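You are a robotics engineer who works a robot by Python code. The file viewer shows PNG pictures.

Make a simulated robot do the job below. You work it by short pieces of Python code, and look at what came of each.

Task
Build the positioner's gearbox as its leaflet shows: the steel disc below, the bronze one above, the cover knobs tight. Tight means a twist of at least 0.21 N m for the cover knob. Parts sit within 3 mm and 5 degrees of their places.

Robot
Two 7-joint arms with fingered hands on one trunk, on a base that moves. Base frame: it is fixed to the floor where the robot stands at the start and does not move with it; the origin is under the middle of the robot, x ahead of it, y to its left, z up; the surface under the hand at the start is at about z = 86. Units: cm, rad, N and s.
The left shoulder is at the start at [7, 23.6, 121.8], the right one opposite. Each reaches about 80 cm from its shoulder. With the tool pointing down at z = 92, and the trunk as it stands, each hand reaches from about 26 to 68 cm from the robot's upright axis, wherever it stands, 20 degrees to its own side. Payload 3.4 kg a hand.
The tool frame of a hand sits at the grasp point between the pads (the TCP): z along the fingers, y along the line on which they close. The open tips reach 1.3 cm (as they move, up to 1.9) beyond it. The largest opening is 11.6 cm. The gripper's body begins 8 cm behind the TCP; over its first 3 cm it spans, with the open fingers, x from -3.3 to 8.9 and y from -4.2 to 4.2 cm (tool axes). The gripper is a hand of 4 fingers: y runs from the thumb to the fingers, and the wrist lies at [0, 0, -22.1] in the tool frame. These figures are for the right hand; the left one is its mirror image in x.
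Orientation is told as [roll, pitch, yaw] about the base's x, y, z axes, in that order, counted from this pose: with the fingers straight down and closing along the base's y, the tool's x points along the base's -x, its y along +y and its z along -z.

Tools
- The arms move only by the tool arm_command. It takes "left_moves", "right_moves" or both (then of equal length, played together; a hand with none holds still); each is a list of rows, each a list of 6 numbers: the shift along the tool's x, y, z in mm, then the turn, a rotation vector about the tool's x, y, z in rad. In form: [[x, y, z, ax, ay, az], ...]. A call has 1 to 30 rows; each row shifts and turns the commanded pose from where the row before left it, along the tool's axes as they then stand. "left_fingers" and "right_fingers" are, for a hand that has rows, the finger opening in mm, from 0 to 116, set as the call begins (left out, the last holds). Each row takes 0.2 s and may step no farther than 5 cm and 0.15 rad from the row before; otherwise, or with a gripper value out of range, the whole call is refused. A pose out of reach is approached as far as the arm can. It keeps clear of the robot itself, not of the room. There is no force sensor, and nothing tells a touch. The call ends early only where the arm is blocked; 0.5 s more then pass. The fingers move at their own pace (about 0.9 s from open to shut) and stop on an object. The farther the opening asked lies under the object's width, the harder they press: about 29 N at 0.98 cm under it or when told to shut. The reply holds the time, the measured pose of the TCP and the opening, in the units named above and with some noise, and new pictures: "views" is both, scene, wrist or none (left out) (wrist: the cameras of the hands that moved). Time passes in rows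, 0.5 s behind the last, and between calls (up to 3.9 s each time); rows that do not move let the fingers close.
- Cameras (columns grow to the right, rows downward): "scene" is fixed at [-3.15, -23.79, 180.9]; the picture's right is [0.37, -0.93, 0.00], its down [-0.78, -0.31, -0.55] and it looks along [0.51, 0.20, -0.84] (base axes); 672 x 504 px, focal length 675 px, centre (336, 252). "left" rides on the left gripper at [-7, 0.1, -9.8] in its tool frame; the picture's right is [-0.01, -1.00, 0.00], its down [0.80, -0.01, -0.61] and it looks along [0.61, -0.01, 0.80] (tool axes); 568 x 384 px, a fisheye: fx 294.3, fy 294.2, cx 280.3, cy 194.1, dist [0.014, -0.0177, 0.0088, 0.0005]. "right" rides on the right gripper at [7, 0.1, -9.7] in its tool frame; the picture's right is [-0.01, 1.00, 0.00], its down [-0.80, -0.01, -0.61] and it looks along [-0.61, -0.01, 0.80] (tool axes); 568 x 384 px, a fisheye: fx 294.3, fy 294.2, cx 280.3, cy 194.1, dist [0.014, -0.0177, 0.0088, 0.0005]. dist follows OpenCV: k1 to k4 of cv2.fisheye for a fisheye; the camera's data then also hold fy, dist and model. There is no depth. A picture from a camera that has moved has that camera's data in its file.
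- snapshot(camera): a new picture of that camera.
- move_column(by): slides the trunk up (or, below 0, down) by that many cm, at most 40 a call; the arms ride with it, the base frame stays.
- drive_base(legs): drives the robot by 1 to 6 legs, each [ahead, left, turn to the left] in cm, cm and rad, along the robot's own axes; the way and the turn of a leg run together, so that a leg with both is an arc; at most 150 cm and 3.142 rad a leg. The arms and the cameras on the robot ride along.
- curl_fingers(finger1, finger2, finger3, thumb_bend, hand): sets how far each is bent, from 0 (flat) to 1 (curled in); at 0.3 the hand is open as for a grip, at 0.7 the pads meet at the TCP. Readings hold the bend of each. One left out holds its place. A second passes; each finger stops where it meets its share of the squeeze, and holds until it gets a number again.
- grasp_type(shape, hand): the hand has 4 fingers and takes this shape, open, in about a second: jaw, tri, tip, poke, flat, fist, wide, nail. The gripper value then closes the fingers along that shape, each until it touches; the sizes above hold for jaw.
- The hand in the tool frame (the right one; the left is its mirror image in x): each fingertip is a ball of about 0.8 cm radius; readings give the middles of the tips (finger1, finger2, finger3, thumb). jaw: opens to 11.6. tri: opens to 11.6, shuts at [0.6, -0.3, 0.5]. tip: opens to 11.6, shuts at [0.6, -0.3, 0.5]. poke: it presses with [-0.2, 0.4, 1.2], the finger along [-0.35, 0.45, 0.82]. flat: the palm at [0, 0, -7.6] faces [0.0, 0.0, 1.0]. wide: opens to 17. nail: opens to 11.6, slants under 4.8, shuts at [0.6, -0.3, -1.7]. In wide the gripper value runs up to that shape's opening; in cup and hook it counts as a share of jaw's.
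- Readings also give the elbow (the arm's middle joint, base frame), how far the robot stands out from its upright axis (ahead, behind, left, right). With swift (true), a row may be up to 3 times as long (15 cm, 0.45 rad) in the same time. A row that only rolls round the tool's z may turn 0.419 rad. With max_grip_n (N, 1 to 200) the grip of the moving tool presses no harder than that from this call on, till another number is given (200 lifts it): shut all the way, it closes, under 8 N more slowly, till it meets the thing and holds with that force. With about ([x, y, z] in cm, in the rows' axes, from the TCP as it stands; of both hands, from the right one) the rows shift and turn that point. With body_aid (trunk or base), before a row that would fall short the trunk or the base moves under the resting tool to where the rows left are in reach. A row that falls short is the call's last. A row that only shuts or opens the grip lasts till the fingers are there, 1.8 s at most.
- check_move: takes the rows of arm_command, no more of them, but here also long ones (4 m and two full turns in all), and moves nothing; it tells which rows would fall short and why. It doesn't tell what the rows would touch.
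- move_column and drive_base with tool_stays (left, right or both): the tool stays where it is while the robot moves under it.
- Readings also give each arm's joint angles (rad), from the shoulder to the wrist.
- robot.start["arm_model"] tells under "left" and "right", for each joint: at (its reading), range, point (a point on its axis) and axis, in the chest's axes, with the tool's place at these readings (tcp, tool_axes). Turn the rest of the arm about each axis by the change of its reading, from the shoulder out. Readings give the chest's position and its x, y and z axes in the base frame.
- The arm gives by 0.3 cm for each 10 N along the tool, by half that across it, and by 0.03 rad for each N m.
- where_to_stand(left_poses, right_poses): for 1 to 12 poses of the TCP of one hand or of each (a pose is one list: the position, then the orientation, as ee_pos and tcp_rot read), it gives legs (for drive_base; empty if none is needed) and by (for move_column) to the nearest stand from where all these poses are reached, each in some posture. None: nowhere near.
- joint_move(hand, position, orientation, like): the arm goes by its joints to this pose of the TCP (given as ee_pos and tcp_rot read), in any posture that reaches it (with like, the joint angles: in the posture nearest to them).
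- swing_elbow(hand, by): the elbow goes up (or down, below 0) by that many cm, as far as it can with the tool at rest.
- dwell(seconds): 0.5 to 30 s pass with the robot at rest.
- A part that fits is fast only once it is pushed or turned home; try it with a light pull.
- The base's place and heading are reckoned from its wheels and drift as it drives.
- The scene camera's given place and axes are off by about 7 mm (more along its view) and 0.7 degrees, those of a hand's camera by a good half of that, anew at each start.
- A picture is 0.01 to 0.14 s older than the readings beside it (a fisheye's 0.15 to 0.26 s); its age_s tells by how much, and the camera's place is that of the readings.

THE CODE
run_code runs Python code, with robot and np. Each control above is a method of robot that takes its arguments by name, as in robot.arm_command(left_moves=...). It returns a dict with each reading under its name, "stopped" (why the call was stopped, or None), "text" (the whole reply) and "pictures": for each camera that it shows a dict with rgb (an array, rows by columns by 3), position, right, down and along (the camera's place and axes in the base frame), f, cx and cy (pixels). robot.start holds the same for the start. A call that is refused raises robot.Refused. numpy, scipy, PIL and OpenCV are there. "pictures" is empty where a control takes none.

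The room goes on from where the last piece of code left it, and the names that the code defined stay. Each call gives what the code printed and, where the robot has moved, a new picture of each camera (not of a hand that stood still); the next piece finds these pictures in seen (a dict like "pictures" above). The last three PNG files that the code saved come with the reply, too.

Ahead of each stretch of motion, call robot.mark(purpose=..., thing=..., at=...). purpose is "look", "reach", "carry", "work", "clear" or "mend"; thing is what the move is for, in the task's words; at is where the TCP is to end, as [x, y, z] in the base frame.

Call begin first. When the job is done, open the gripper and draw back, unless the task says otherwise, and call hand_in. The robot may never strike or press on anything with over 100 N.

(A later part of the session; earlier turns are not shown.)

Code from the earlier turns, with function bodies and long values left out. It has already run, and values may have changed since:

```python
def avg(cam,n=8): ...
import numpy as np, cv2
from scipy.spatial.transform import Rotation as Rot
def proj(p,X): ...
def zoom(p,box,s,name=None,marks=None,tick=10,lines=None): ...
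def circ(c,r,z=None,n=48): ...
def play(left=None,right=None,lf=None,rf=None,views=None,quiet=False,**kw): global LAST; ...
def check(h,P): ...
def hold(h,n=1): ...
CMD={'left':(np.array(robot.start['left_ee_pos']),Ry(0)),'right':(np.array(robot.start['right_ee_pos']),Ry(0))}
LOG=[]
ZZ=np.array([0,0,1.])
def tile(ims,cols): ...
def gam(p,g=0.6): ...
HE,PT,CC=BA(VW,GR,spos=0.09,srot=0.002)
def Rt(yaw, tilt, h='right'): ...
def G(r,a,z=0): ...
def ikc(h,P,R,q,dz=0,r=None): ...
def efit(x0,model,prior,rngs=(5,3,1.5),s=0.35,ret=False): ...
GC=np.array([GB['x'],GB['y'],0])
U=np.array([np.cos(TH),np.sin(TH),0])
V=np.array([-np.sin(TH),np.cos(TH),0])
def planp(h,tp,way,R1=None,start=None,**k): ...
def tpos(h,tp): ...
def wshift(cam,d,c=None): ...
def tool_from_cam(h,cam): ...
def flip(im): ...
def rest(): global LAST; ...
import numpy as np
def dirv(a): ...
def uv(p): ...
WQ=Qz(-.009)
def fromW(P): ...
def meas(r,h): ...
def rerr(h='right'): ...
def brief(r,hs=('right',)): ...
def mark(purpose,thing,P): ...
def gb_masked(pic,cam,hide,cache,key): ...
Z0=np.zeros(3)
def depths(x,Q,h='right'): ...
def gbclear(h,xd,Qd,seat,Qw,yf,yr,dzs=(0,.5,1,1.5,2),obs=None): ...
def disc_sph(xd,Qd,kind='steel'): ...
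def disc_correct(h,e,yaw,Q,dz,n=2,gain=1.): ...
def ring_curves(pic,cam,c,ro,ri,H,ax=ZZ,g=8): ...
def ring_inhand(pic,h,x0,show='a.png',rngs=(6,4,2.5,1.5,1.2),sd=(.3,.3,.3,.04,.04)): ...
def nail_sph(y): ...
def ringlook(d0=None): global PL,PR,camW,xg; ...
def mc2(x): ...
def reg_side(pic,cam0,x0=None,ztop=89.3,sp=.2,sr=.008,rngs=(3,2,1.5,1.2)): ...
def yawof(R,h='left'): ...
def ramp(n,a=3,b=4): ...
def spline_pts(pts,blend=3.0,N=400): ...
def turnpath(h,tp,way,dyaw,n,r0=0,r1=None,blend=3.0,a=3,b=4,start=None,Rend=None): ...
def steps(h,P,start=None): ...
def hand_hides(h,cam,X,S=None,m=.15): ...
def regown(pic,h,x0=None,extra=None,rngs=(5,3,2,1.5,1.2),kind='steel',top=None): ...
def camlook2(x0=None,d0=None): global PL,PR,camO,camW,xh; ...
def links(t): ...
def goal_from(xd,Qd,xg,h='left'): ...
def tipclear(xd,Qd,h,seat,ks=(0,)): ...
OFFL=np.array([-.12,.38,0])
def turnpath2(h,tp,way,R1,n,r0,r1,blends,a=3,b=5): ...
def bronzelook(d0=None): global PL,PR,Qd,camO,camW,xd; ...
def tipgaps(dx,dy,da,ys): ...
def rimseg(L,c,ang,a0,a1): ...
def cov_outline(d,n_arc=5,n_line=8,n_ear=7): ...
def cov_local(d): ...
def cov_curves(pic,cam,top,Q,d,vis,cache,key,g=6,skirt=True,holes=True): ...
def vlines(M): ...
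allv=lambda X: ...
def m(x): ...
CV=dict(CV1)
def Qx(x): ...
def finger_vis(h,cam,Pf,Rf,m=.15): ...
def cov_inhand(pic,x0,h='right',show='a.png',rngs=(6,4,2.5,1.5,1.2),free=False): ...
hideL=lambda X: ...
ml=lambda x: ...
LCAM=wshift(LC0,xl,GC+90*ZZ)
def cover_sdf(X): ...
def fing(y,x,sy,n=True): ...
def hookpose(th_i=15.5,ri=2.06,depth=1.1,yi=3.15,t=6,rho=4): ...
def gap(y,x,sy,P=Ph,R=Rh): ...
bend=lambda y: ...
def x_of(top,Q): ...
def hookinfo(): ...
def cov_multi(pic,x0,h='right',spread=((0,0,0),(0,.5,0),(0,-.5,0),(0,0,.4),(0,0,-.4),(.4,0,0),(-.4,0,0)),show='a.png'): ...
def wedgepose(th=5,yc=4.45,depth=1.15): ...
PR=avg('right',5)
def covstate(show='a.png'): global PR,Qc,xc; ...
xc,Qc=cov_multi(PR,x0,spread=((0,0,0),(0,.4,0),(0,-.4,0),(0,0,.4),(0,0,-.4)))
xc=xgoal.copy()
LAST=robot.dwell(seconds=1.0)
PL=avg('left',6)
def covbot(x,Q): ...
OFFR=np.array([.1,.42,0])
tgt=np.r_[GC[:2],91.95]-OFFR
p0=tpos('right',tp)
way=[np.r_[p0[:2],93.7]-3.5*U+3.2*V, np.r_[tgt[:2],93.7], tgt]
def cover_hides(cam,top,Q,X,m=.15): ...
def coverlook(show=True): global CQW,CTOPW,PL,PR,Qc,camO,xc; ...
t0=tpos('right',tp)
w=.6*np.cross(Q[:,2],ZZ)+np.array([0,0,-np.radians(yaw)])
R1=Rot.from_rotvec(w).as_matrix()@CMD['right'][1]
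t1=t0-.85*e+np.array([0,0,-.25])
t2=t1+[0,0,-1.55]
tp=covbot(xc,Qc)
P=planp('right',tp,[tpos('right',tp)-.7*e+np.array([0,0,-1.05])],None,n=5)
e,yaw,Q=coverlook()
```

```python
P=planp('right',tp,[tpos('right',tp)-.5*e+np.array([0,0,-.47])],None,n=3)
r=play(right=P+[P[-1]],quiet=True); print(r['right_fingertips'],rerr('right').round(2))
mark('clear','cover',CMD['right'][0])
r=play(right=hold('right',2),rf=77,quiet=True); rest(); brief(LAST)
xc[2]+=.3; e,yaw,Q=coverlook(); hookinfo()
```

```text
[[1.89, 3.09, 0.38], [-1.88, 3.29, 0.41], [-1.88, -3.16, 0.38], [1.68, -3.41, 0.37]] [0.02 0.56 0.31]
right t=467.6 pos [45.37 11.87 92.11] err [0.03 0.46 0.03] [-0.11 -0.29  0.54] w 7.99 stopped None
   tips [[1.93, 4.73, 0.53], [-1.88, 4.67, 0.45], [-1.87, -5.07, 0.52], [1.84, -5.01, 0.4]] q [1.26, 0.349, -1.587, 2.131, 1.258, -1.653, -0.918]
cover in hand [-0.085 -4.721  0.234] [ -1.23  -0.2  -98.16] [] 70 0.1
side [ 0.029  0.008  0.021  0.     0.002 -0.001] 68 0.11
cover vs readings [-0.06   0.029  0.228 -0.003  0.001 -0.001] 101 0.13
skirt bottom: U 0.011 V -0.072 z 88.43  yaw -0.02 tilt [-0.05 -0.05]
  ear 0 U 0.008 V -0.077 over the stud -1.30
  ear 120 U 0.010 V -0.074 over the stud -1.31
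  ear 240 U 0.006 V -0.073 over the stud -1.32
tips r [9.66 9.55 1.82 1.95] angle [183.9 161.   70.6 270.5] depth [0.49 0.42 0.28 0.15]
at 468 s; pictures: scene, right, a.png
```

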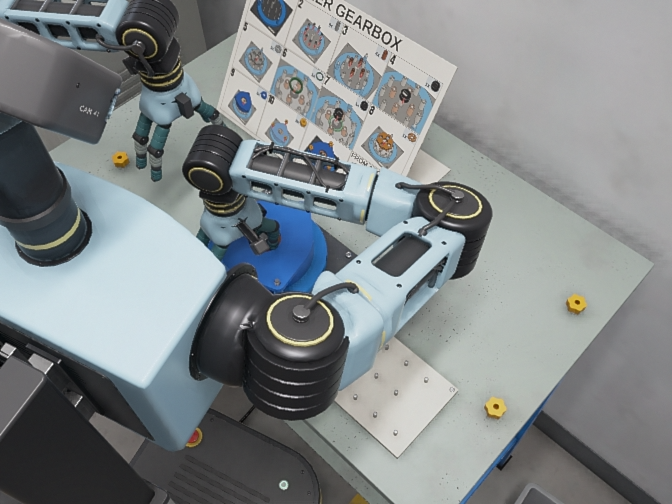

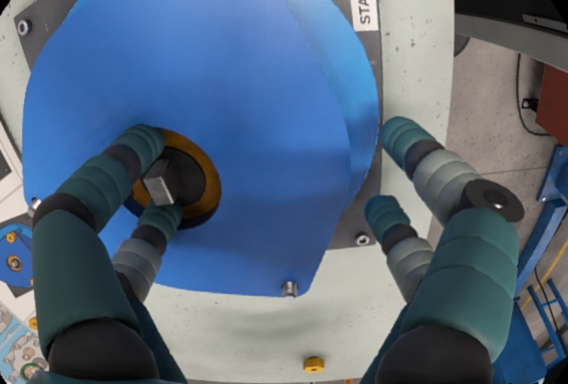

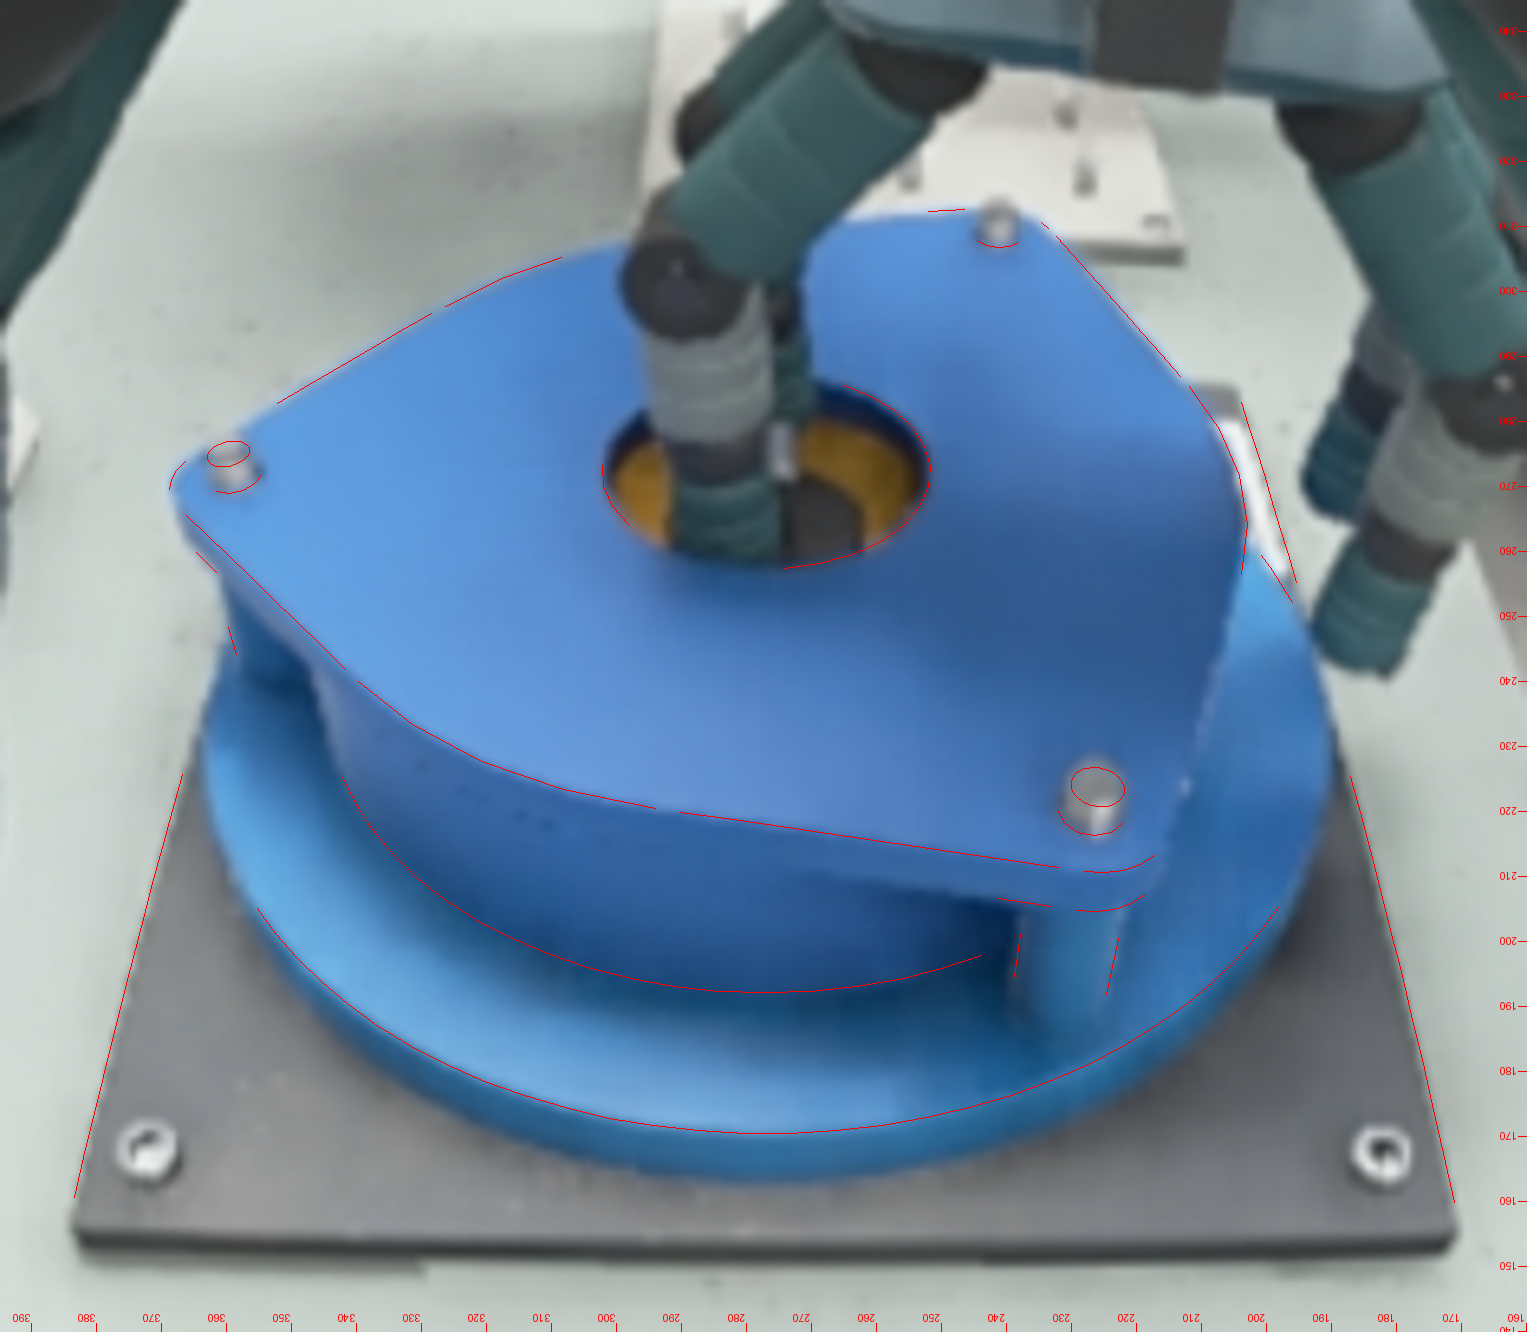

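```python
K1,K2,K3=[np.r_[k[:2],87.78] for k in(np.array([37.05,-31.43]),np.array([58.04,-39.3]),np.array([59.07,43.02]))]; print(uv(K1),uv(K2),uv(K3))
q0={'right':np.array(LAST['right_joint angles']),'left':np.array(LAST['left_joint angles'])}
for h in('left','right'):
    for nm,Pp in(('0',G(8.62,0,93.9)),('120',G(8.62,120,93.9)),('240',G(8.62,240,93.9)))+((('K3',K3),) if h=='left' else (('K1',K1),('K2',K2))):
        q,er,mg=ikc(h,fromW(Pp),WQ.T@Rt(30,0),q0[h]); sg=1 if h=='left' else -1
        print(h,nm,q.round(2),round(er,2),'margin',mg[:6].min().round(2),'yaw range',np.sort(30+sg*np.degrees(np.array([-2.9,2.9])-q[6])).round(0))
print([ (j['range']) for j in robot.start['arm_model']['right']['joints']] if 'joints' in robot.start['arm_model']['right'] else robot.start['arm_model']['right'].keys())
```

```text
[ 46.32323601 -14.65282245] [ 68.72356956 -13.79139537] [37.83228496 62.51962503]
left 0 [ 1.58  0.13 -1.77  1.54 -1.53  1.36  0.06] 0.0 margin 0.53 yaw range [-139.  193.]
left 120 [ 1.61  0.58 -1.82  2.22 -1.67  1.35  0.3 ] 0.0 margin 0.29 yaw range [-153.  179.]
left 240 [ 1.63  0.01 -1.79  1.91 -1.58  1.33  0.55] 0.0 margin 0.41 yaw range [-168.  165.]
left K3 [ 1.06  1.29 -1.41  1.98 -1.81  1.32 -0.64] 0.0 margin 0.53 yaw range [-99. 233.]
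right 0 [ 1.56  0.46 -1.74  1.81  1.53 -1.43 -0.44] 0.0 margin 0.58 yaw range [-161.  171.]
right 120 [ 1.55  0.1  -1.74  1.85  1.52 -1.43 -0.04] 0.0 margin 0.5 yaw range [-139.  194.]
right 240 [ 1.6   0.64 -1.82  2.4   1.43 -1.41 -0.02] 0.0 margin 0.12 yaw range [-138.  195.]
right K1 [ 1.03  1.99 -1.58  2.27  1.39 -1.07 -1.46] 0.0 margin 0.24 yaw range [-220.  112.]
right K2 [ 1.19  1.26 -1.43  1.32  1.5  -1.34 -1.73] 0.0 margin 0.67 yaw range [-235.   97.]
dict_keys(['at', 'range', 'point', 'axis', 'slides', 'tcp', 'tool_axes'])
at 468 s; pictures: none, as the robot has not moved
```

```python
import inspect
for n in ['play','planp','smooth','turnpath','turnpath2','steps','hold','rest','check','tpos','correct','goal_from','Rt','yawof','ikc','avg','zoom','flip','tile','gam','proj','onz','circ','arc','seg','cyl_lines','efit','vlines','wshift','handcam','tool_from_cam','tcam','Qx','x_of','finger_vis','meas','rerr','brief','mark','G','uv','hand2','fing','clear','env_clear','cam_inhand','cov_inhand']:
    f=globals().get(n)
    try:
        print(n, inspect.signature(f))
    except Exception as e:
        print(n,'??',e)
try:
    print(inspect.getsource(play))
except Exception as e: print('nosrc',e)
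print(CMD)
print(brief(LAST,['left','right']))
print([k for k in LAST.keys()])
```

```text
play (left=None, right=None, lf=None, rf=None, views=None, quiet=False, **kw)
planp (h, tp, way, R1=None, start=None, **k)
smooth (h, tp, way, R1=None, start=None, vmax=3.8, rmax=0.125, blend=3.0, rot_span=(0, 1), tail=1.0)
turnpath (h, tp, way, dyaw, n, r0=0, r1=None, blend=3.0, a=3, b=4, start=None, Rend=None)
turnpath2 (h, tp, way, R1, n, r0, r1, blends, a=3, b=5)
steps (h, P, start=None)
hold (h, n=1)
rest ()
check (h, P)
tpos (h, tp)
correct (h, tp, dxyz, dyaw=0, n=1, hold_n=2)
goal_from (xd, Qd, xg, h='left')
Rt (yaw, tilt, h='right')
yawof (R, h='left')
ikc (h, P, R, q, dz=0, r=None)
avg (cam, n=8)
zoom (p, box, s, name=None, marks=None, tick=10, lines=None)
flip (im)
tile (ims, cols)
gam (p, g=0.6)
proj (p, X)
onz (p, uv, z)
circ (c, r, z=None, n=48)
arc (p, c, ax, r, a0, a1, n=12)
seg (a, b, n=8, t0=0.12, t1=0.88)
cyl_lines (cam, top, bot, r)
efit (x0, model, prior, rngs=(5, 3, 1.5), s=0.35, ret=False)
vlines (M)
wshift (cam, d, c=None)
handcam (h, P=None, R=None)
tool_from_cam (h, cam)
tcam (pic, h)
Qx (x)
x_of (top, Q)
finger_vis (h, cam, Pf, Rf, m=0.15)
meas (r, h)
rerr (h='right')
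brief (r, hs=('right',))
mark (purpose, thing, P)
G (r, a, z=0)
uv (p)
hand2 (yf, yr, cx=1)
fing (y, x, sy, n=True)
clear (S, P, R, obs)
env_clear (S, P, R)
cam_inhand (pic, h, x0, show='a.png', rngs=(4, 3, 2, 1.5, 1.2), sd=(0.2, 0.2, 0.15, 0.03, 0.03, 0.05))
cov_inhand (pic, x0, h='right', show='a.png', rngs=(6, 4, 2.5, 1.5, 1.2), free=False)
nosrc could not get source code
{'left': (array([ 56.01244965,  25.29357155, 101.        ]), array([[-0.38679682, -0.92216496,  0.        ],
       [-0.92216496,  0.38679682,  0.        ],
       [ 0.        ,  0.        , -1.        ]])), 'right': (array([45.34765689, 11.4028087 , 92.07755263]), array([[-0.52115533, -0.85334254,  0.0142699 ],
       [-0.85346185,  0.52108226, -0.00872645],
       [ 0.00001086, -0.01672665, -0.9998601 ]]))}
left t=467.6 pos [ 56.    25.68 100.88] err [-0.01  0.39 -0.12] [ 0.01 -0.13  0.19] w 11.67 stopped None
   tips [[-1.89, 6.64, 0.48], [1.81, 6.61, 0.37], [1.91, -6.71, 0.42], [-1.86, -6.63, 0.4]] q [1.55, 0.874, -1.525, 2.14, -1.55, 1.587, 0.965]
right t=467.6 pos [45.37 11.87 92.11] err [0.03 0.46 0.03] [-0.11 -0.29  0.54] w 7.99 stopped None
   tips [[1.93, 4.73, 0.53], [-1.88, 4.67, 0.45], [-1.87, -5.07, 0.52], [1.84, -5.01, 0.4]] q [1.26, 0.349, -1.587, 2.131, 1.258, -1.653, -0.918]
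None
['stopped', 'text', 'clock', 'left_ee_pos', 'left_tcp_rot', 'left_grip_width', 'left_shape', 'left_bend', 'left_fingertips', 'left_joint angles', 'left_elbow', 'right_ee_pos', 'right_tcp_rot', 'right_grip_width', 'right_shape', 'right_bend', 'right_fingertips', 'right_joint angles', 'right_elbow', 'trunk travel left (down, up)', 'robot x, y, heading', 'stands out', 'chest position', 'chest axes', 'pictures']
at 468 s; pictures: none, as the robot has not moved
```

```python
import dis
from PIL import Image
S0=avg('scene',6); L0=avg('left',6); R0=avg('right',6)
print(type(S0), S0.keys() if isinstance(S0,dict) else None)
Image.fromarray(np.clip(S0['rgb'],0,255).astype(np.uint8)).resize((1344,1008),Image.LANCZOS).save('s.png')
Image.fromarray(np.clip(L0['rgb'],0,255).astype(np.uint8)).resize((1136,768),Image.LANCZOS).save('l.png')
Image.fromarray(np.clip(R0['rgb'],0,255).astype(np.uint8)).resize((1136,768),Image.LANCZOS).save('r.png')
print(CC[0] if not isinstance(CC[0],dict) else {k:v for k,v in CC[0].items() if k!='rgb'})
print({k:v for k,v in LCAM.items() if k!='rgb'})
```

```text
<class 'dict'> dict_keys(['position', 'right', 'down', 'along', 'f', 'cx', 'cy', 'age_s', 'rgb', 'rgbf', 'std'])
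{'position': array([ -3.05022075, -23.15935729, 179.7799105 ]), 'right': array([ 0.35540944, -0.93473144, -0.0074781 ]), 'down': array([-0.78094419, -0.29248316, -0.55189784]), 'along': array([ 0.51364556,  0.2019363 , -0.83392164]), 'f': 675.1, 'cx': 336.0, 'cy': 252.0, 'age_s': 0.081, 'rgbf': array([[[125.5, 130.8, 132.4],
        [172.6, 185.1, 190. ],
        [188.4, 206.9, 214.4],
        ...,
        [163.4, 163. , 165.3],
        [163.6, 162.9, 164.9],
        [164. , 162.5, 164.9]],

       [[133.3, 144. , 147.6],
        [187.6, 203.5, 209.2],
        [189.8, 209.5, 217.2],
        ...,
        [163.2, 162.8, 165.1],
        [163.6, 162.8, 164.9],
        [164.3, 162.9, 165.1]],

       [[184.1, 200.9, 207.3],
        [188.6, 207.9, 215. ],
        [186.7, 207.6, 215.4],
        ...,
        [163.1, 162.3, 164.7],
        [163.6, 162.6, 165. ],
        [164.6, 162.9, 165.2]],

       ...,

       [[185.5, 206.7, 214.9],
        [185.5, 206.7, 215. ],
        [185.5, 206.6, 214.9],
        ...,
        [192.9, 207.8, 213.2],
        [192.8, 207.9, 213.6],
        [192.8, 207.7, 213.8]],

       [[185.2, 206.7, 214.8],
        [185.2, 206.8, 215. ],
        [185.9, 206.9, 215.4],
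        ...,
        [193.3, 208.1, 213.9],
        [192.9, 207.8, 213.8],
        [192.9, 207.9, 213.9]],

       [[185.9, 207.1, 215.5],
        [186.1, 207.2, 215.8],
        [186. , 207.1, 215.5],
        ...,
        [193.1, 207.9, 213.3],
        [193.3, 208. , 213.7],
        [192.9, 207.8, 213.6]]], shape=(504, 672, 3), dtype=float32), 'std': np.float32(0.7064668)}
{'position': array([ 58.70522733,  32.22280177, 110.51433157]), 'right': array([ 0.92673329, -0.37553552,  0.01176827]), 'down': array([-0.30342695, -0.7295797 ,  0.6128993 ]), 'along': array([-0.22157956, -0.57156499, -0.79007339]), 'f': 294.3, 'fy': 294.2, 'cx': 280.3, 'cy': 194.1, 'dist': array([ 0.014 , -0.0177,  0.0088,  0.0005]), 'model': 'fisheye'}
at 468 s; pictures: s.png, l.png, r.png
```

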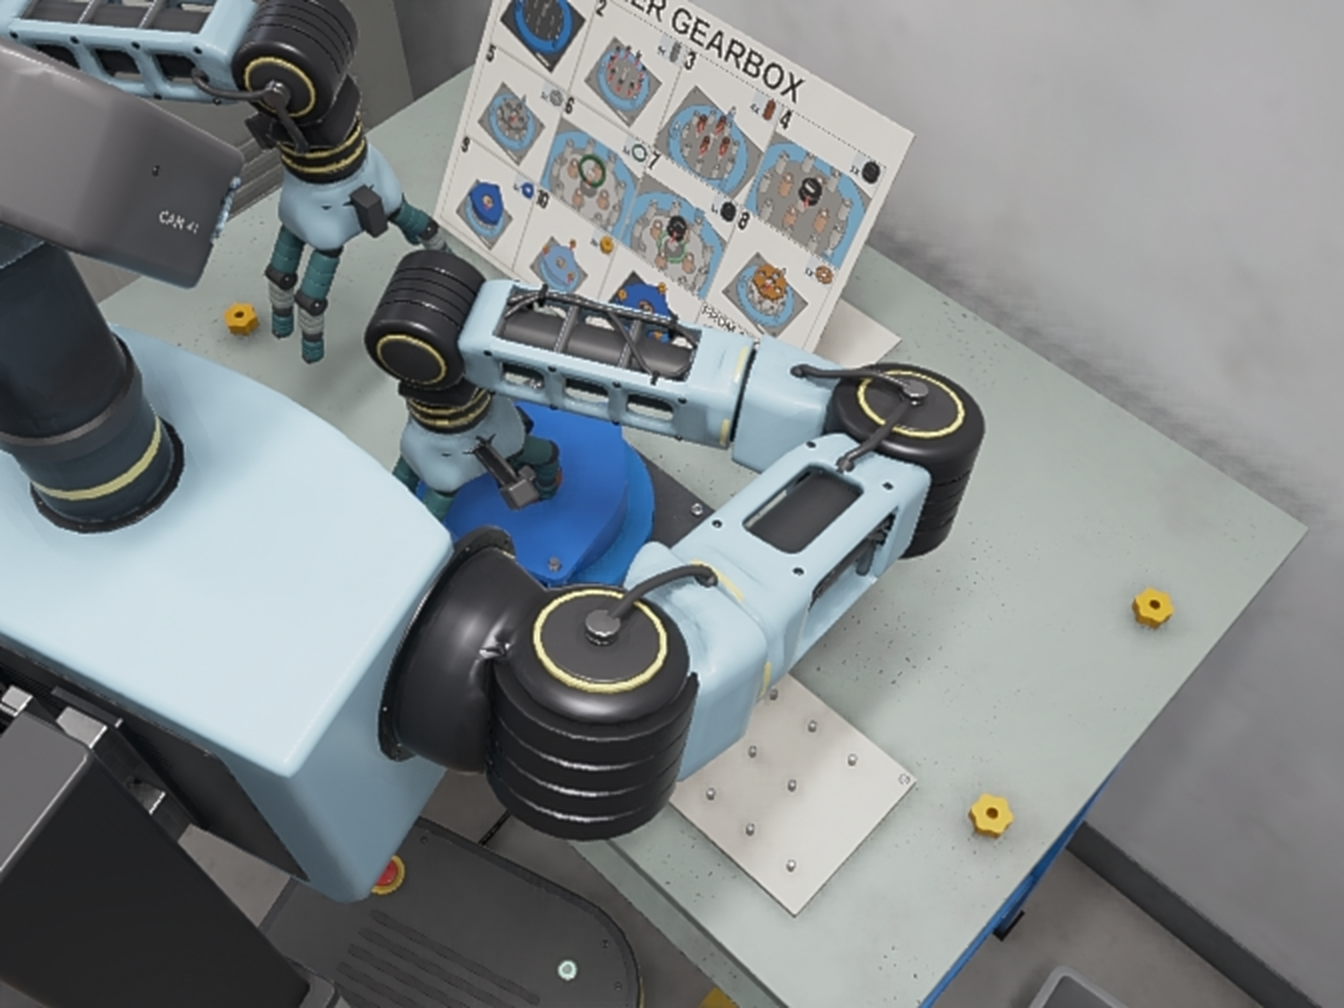

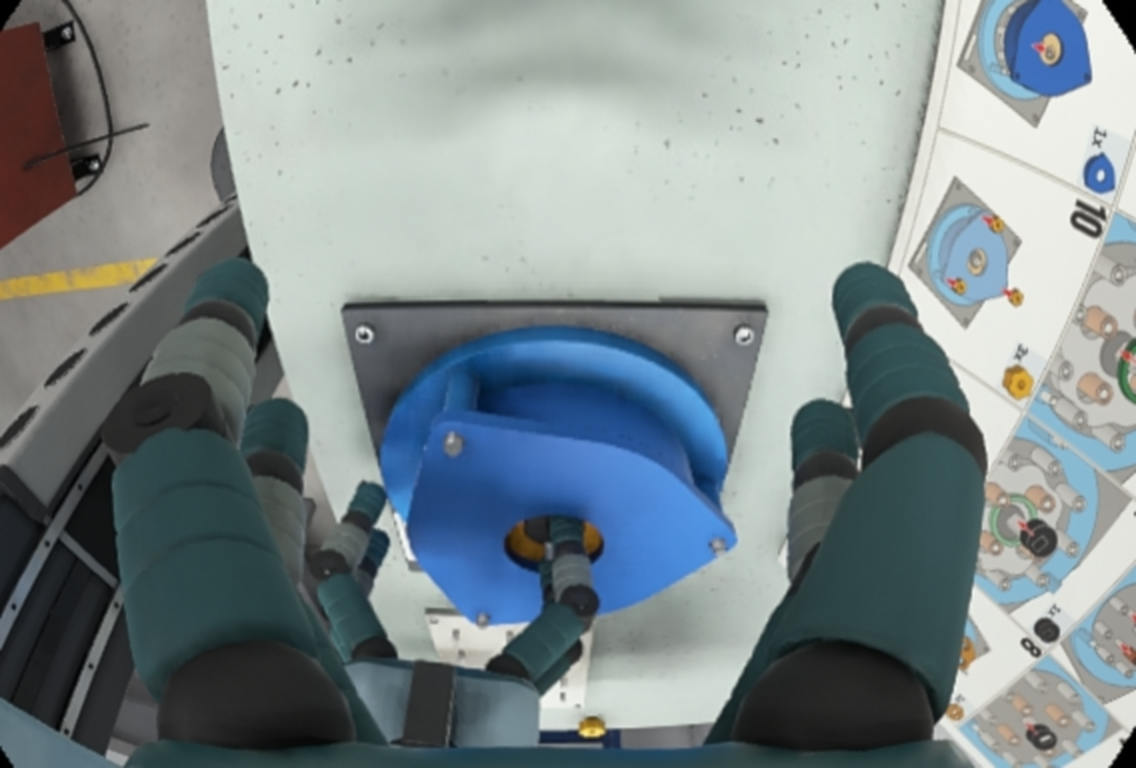

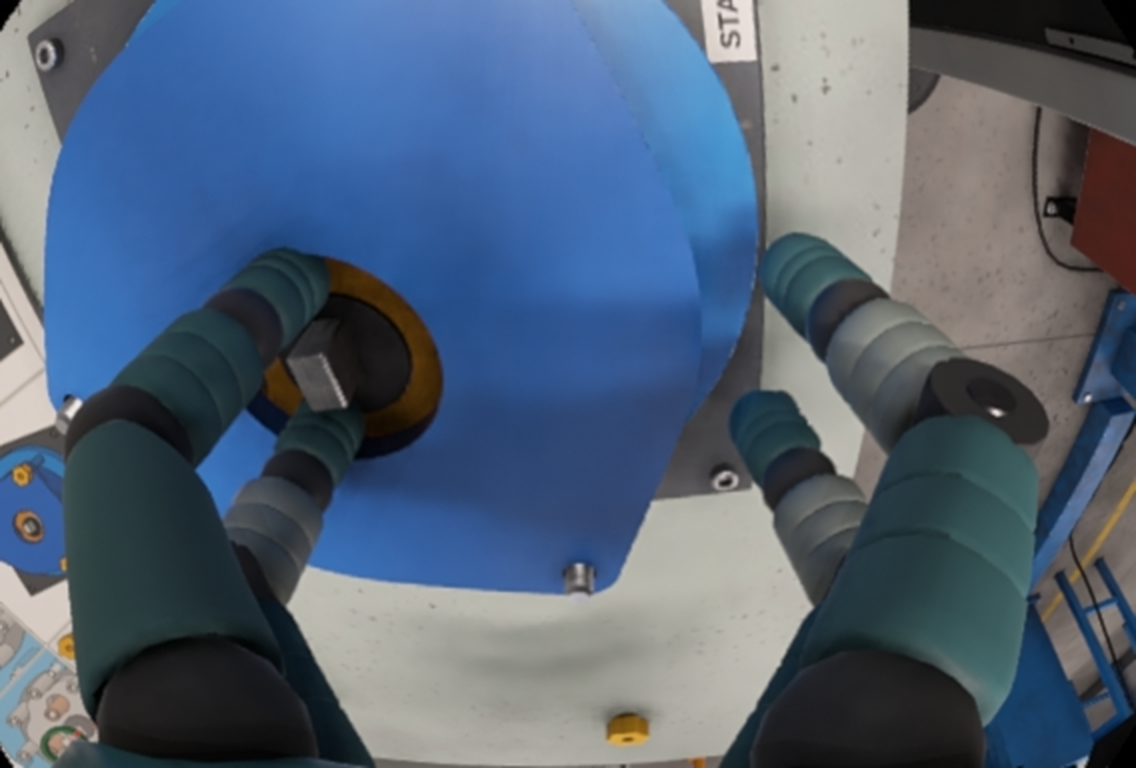

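```python
S0=avg('scene',16)
cam=dict(CC[0]); cam['rgb']=S0['rgb']; cam['rgbf']=S0['rgbf']
KN={1:np.array([37.05,-31.43,87.78]),2:np.array([58.04,-39.3,87.78]),3:np.array([59.07,43.02,87.78])}
import cv2
def ortho(pic,camd,c,z,half=2.6,res=0.02):
    n=int(2*half/res)
    a=np.linspace(half,-half,n)
    A,B=np.meshgrid(a,a,indexing='ij')   # rows: +u up ; cols: +v left
    X=np.array([c[0],c[1],z])+A[...,None]*U+B[...,None]*V
    p=proj(camd,X.reshape(-1,3)).reshape(n,n,2).astype(np.float32)
    im=cv2.remap(pic['rgbf'].astype(np.float32),p[...,0],p[...,1],cv2.INTER_CUBIC)
    return im
print(U,V)
ims=[ortho(S0,cam,KN[k],87.78) for k in (1,2,3)]
Image.fromarray(np.clip(np.hstack(ims),0,255).astype(np.uint8)).resize((1560,520),Image.LANCZOS).save('a.png')
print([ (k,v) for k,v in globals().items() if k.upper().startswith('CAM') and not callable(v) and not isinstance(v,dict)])
```

```text
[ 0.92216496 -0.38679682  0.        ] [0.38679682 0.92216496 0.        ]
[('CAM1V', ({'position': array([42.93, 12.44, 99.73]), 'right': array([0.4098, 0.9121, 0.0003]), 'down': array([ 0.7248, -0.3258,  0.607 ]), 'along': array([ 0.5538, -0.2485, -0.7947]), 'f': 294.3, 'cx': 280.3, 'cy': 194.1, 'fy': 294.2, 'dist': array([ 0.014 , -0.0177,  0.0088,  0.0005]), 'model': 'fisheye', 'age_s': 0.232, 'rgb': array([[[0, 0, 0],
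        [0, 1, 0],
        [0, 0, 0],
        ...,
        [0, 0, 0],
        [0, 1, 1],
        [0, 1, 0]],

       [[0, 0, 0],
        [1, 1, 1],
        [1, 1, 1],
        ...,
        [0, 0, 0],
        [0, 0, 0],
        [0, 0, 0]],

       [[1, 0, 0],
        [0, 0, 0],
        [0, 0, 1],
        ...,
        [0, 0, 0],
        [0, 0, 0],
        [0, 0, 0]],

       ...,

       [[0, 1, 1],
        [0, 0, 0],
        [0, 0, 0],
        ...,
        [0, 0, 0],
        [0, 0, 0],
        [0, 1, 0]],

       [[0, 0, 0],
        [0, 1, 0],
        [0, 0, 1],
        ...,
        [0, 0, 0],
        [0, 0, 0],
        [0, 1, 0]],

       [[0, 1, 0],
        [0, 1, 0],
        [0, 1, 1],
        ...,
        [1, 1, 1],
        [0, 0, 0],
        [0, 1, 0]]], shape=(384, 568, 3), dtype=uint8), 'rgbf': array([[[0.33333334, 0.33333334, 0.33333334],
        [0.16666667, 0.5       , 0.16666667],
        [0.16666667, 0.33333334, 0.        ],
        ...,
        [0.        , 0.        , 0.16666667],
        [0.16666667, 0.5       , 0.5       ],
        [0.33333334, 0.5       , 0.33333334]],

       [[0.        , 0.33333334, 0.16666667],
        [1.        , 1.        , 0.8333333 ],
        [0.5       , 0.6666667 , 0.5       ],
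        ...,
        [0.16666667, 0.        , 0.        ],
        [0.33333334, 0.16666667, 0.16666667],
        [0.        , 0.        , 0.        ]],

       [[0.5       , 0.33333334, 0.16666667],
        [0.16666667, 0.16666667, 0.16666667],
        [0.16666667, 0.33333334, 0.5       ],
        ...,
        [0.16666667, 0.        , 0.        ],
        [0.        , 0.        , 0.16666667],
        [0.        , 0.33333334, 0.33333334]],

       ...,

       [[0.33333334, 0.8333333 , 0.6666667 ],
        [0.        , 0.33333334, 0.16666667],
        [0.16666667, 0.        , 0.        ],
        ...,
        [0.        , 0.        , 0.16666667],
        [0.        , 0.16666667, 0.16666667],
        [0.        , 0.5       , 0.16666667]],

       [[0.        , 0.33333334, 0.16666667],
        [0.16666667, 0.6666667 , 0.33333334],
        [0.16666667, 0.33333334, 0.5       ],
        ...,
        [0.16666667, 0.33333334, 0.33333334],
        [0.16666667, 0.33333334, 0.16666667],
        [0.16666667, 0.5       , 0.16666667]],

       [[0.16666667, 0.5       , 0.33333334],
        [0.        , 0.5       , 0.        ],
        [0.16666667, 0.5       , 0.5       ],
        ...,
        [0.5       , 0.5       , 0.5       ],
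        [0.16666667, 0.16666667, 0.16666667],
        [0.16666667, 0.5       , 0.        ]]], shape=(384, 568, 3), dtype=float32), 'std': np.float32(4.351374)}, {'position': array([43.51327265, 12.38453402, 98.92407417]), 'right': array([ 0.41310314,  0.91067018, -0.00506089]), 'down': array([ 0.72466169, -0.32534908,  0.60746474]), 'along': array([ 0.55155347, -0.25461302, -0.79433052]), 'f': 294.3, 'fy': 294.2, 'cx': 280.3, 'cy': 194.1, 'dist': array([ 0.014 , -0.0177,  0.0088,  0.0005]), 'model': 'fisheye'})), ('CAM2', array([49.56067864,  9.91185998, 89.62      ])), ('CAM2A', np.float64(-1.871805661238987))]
at 468 s; pictures: a.png
```

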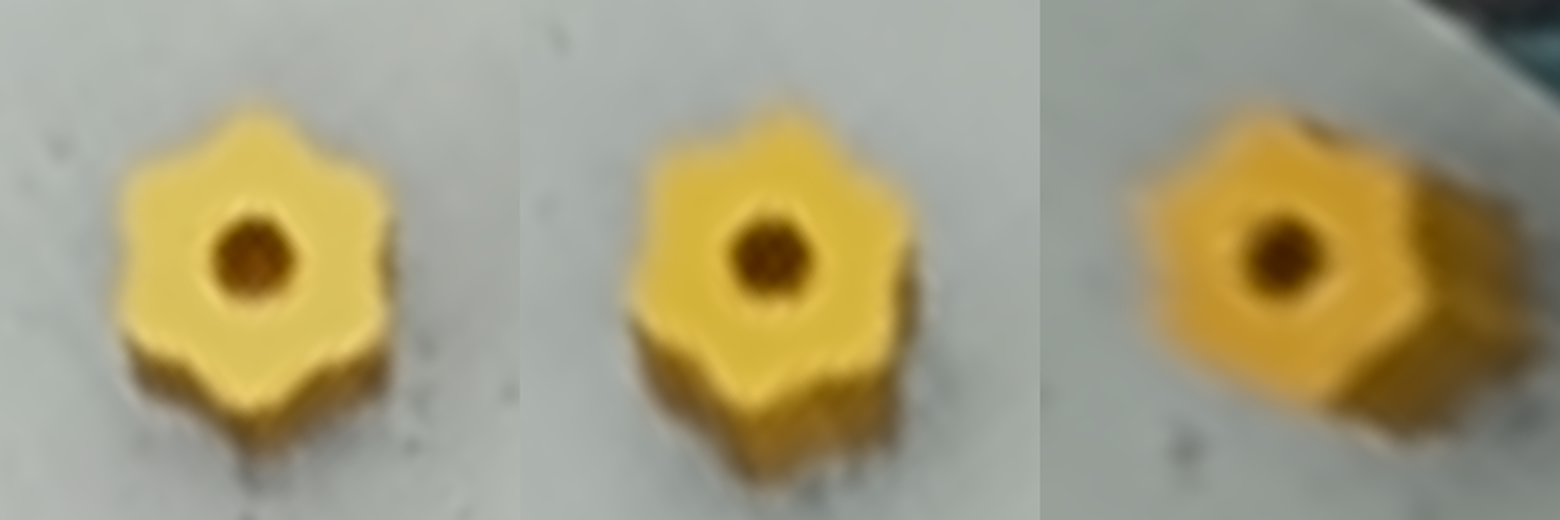

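```python
p0,R0_=CMD['right']
K2=KN[2]
hov=np.array([K2[0],K2[1],92.0])-OFFR
way=[p0+np.array([0,0,5.5]), np.array([hov[0],hov[1],98.0])*1.0, hov]
way=[p0+np.array([0,0,6.0]), hov+np.array([-1.5,6,4.5]), hov]
P=turnpath2('right',Z0,way,Rt(51,0),22,4,19,[2.5,5.0],a=4,b=5)
for p,R in P: print(np.round(p,2),np.round(uv(p),1),round(yawof(R,'right'),1),round(np.degrees(np.arccos(-R[2,2])),2))
print(steps('right',P))
print(check('right',P))
print(OFFR,OFFL)
```

```text
[45.35 11.4  92.5 ] [37.4 28.1] 81.3 0.96
[45.35 11.4  93.76] [37.4 28.1] 81.3 0.96
[45.35 11.39 95.86] [37.4 28. ] 81.3 0.96
[45.76  9.74 97.94] [38.4 26.7] 81.3 0.96
[46.56  6.48 97.91] [40.4 24. ] 80.8 0.94
[47.36  3.21 97.79] [42.4 21.3] 79.0 0.89
[48.16 -0.05 97.68] [44.4 18.6] 76.7 0.81
[48.97 -3.32 97.56] [46.4 15.9] 74.3 0.74
[49.77 -6.58 97.45] [48.4 13.2] 72.0 0.67
[50.57 -9.84 97.33] [50.4 10.5] 69.7 0.59
[ 51.37 -13.11  97.22] [52.4  7.8] 67.3 0.52
[ 52.18 -16.37  97.11] [54.4  5.1] 65.0 0.45
[ 52.98 -19.64  96.99] [56.5  2.4] 62.7 0.37
[ 53.78 -22.9   96.88] [58.5 -0.3] 60.3 0.3
[ 54.58 -26.17  96.76] [60.5 -3. ] 58.0 0.22
[ 55.39 -29.43  96.63] [62.5 -5.7] 55.7 0.15
[ 56.18 -32.65  96.07] [64.4 -8.4] 53.3 0.07
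[ 56.86 -35.38  94.98] [ 66.1 -10.6] 51.6 0.02
code232:8: RuntimeWarning: invalid value encountered in arccos
  for p,R in P: print(np.round(p,2),np.round(uv(p),1),round(yawof(R,'right'),1),round(np.degrees(np.arccos(-R[2,2])),2))
[ 57.34 -37.34  93.77] [ 67.3 -12.3] 51.0 nan
[ 57.68 -38.66  92.79] [ 68.1 -13.3] 51.0 nan
[ 57.87 -39.46  92.2 ] [ 68.6 -14. ] 51.0 nan
[ 57.94 -39.72  92.  ] [ 68.8 -14.2] 51.0 nan
(np.float64(3.363776166935948), np.float64(0.0407606006776852))
every row is in reach
right fingertips at the last pose, as now bent (base frame): [[54.7, -35.5, 91.6], [58.1, -33.7, 91.6], [62.8, -42.3, 91.7], [59.5, -43.9, 91.7]]
[0.1  0.42 0.  ] [-0.12  0.38  0.  ]
at 468 s; pictures: scene
```

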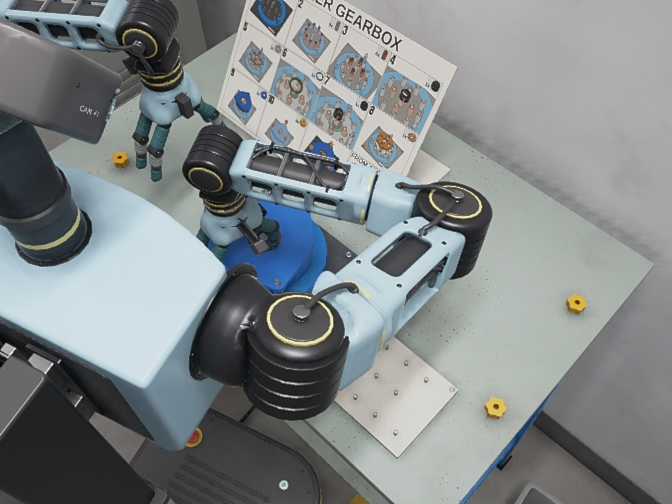

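```python
Pm,Rm=meas(LAST,'right')
print('cover top',CTOPW,uv(CTOPW), CQW[:,2])
for t in LAST['right_fingertips']:
    X=Pm+Rm@np.array(t); d=X-CTOPW
    print(np.round(X,2),np.round(uv(X)-uv(CTOPW),2),'r',round(np.hypot(*d[:2]),2),'depth',round(-d@CQW[:,2],2))
L0=avg('left',12); R0=avg('right',12)
a=zoom(L0,(235,235,325,325),7); b=zoom(R0,(110,105,240,235),5)
print(type(a))
for e in LOG[-5:]: print(e['clock'],e['right_grip_width'],e['right_fingertips'],e['right_ee_pos'],e['right_tcp_rot'])
def pil(x): return x if isinstance(x,Image.Image) else Image.fromarray(np.clip(x,0,255).astype(np.uint8))
tile([a,b],2).save('a.png') if isinstance(tile([a,b],2),Image.Image) else None
```

```text
cover top [49.41430494  9.54436767 92.20781656] [41.87640954 27.91477763] [-0.00120242 -0.00043245  0.99999918]
[40.34 12.63 91.47] [-9.57 -0.67] r 9.59 depth 0.72
[42.34 15.87 91.56] [-8.97  3.1 ] r 9.49 depth 0.64
[50.69 10.86 91.7 ] [0.67 1.71] r 1.84 depth 0.51
[48.74  7.71 91.82] [ 0.08 -1.95] r 1.95 depth 0.39
<class 'PIL.Image.Image'>
458.4 5.09 [[1.89, 3.09, 0.38], [-1.95, 3.31, 0.39], [-1.88, -3.16, 0.38], [1.66, -3.44, 0.39]] [45.21, 12.25, 95.42] [-0.008, -0.002, 1.034]
461.1 5.09 [[1.89, 3.09, 0.38], [-1.95, 3.23, 0.42], [-1.88, -3.16, 0.38], [1.74, -3.52, 0.37]] [45.55, 12.31, 93.79] [-0.02, -0.001, 1.037]
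463.4 5.09 [[1.89, 3.09, 0.38], [-1.88, 3.29, 0.41], [-1.88, -3.16, 0.38], [1.68, -3.41, 0.37]] [45.59, 12.38, 92.73] [-0.02, -0.001, 1.037]
465.3 5.09 [[1.89, 3.09, 0.38], [-1.88, 3.29, 0.41], [-1.88, -3.16, 0.38], [1.68, -3.41, 0.37]] [45.42, 12.45, 92.5] [-0.019, -0.003, 1.037]
467.1 6.4 [[1.88, 3.8, 0.54], [-1.93, 3.77, 0.5], [-1.9, -4.03, 0.5], [1.91, -4.17, 0.48]] [45.4, 12.34, 92.29] [-0.027, 0.003, 1.04]
at 468 s; pictures: a.png
```

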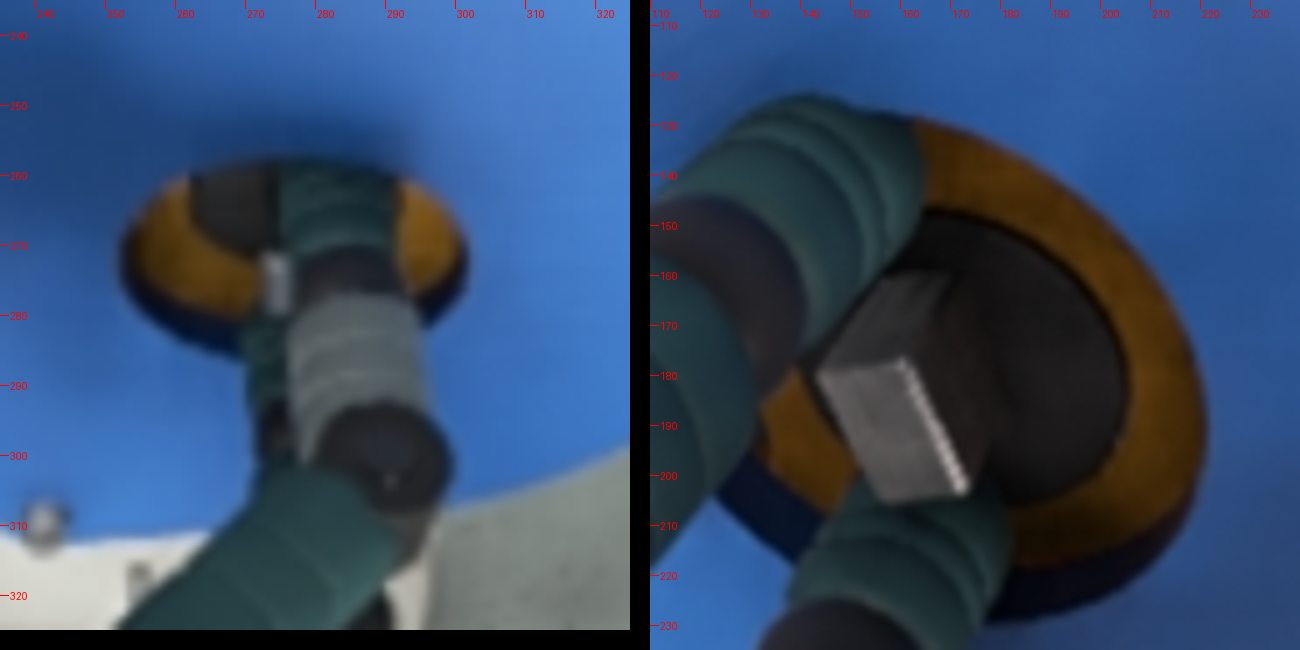

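```python
Lb=avg('left',12)
p0,R0_=CMD['right']
mark('clear','cover',p0+OFFR+np.array([0,0,0.6]))
r=play(right=[(p0+np.array([0,0,0.3]),R0_),(p0+np.array([0,0,0.6]),R0_),(p0+np.array([0,0,0.6]),R0_)])
La=avg('left',12)
box=(205,195,380,325)
d=np.abs(La['rgbf']-Lb['rgbf']).sum(2)
a=zoom(Lb,box,4); b=zoom(La,box,4)
c=Image.fromarray(np.clip(d[box[1]:box[3],box[0]:box[2]]*3,0,255).astype(np.uint8)).resize(a.size).convert('RGB')
tile([a,b,c],2).save('a.png')
```

```text
right t=468.8 pos [45.37 11.79 92.69] err [0.03 0.38 0.01] [-0.14 -0.    0.48] w 7.73 stopped None
   tips [[1.93, 4.73, 0.53], [-1.88, 4.67, 0.45], [-1.91, -4.6, 0.45], [1.82, -4.6, 0.46]] q [1.265, 0.346, -1.576, 2.135, 1.274, -1.662, -0.916]
at 469 s; pictures: scene, right, a.png
```

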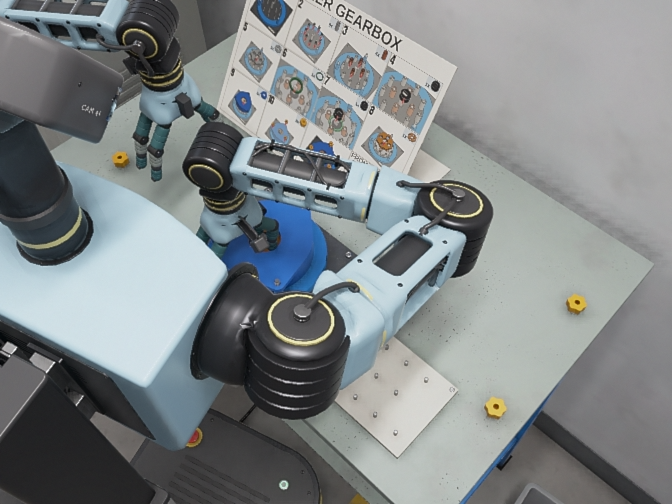

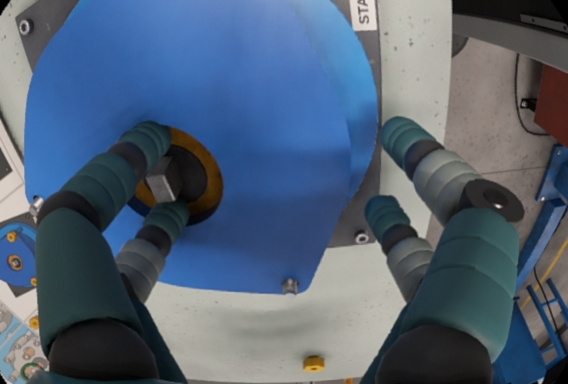

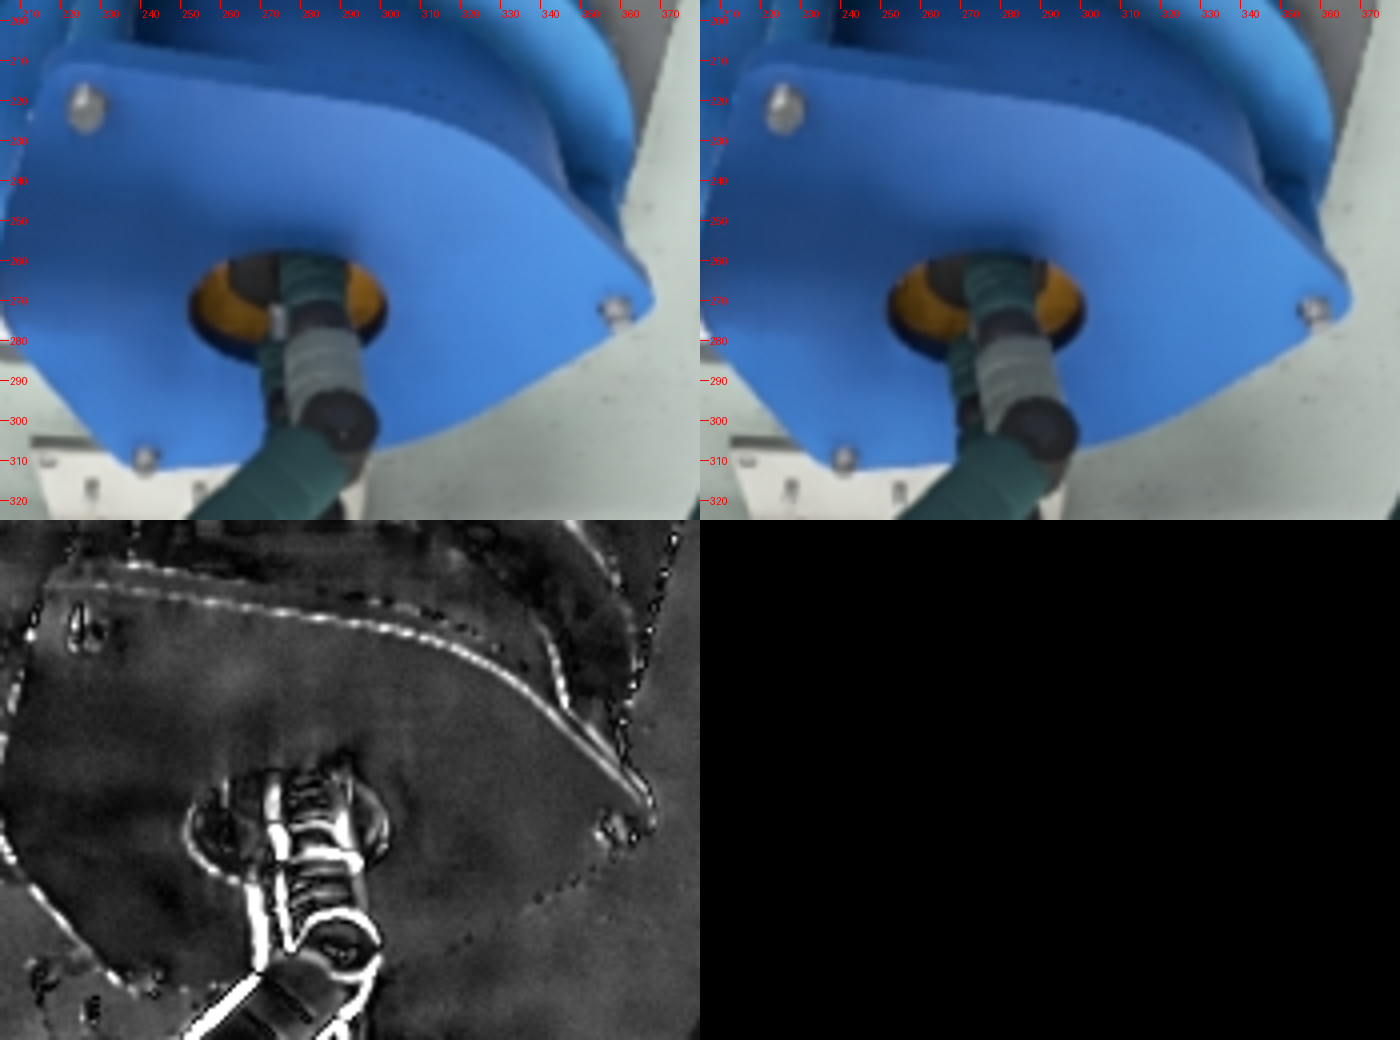

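```python
p0,R0_=CMD['right']
hov=np.array([K2[0],K2[1],92.0])-OFFR
way=[p0+np.array([0,0,5.4]), hov+np.array([-1.5,6,4.5]), hov]
P=turnpath2('right',Z0,way,Rt(51,0),22,4,19,[2.5,5.0],a=4,b=5)
print([np.round(p,1) for p,R in P[:5]],steps('right',P))
mark('reach','cover knob',np.array([K2[0],K2[1],87.7]))
r=play(right=P)
S1=avg('scene',8); L1=avg('left',12); R1=avg('right',12)
zoom(R1,(200,90,360,230),6,'a.png')
zoom(L1,(180,150,400,330),5,'b.png')
```

```text
[array([45.3, 11.4, 93.1]), array([45.3, 11.4, 94.3]), array([45.4, 11.3, 96.4]), array([45.9,  9.2, 98. ]), array([46.7,  6. , 97.9])] (np.float64(3.3294904526502322), np.float64(0.0407606006776852))
right t=473.6 pos [ 58.11 -39.39  92.05] err [0.17 0.33 0.05] [-0.21  0.02  0.17] w 7.78 stopped None
   tips [[1.93, 4.73, 0.53], [-1.88, 4.67, 0.45], [-1.91, -4.6, 0.45], [1.86, -4.65, 0.41]] q [1.243, 1.311, -1.37, 1.407, 1.482, -1.456, -2.066]
at 474 s; pictures: scene, right, a.png, b.png
```

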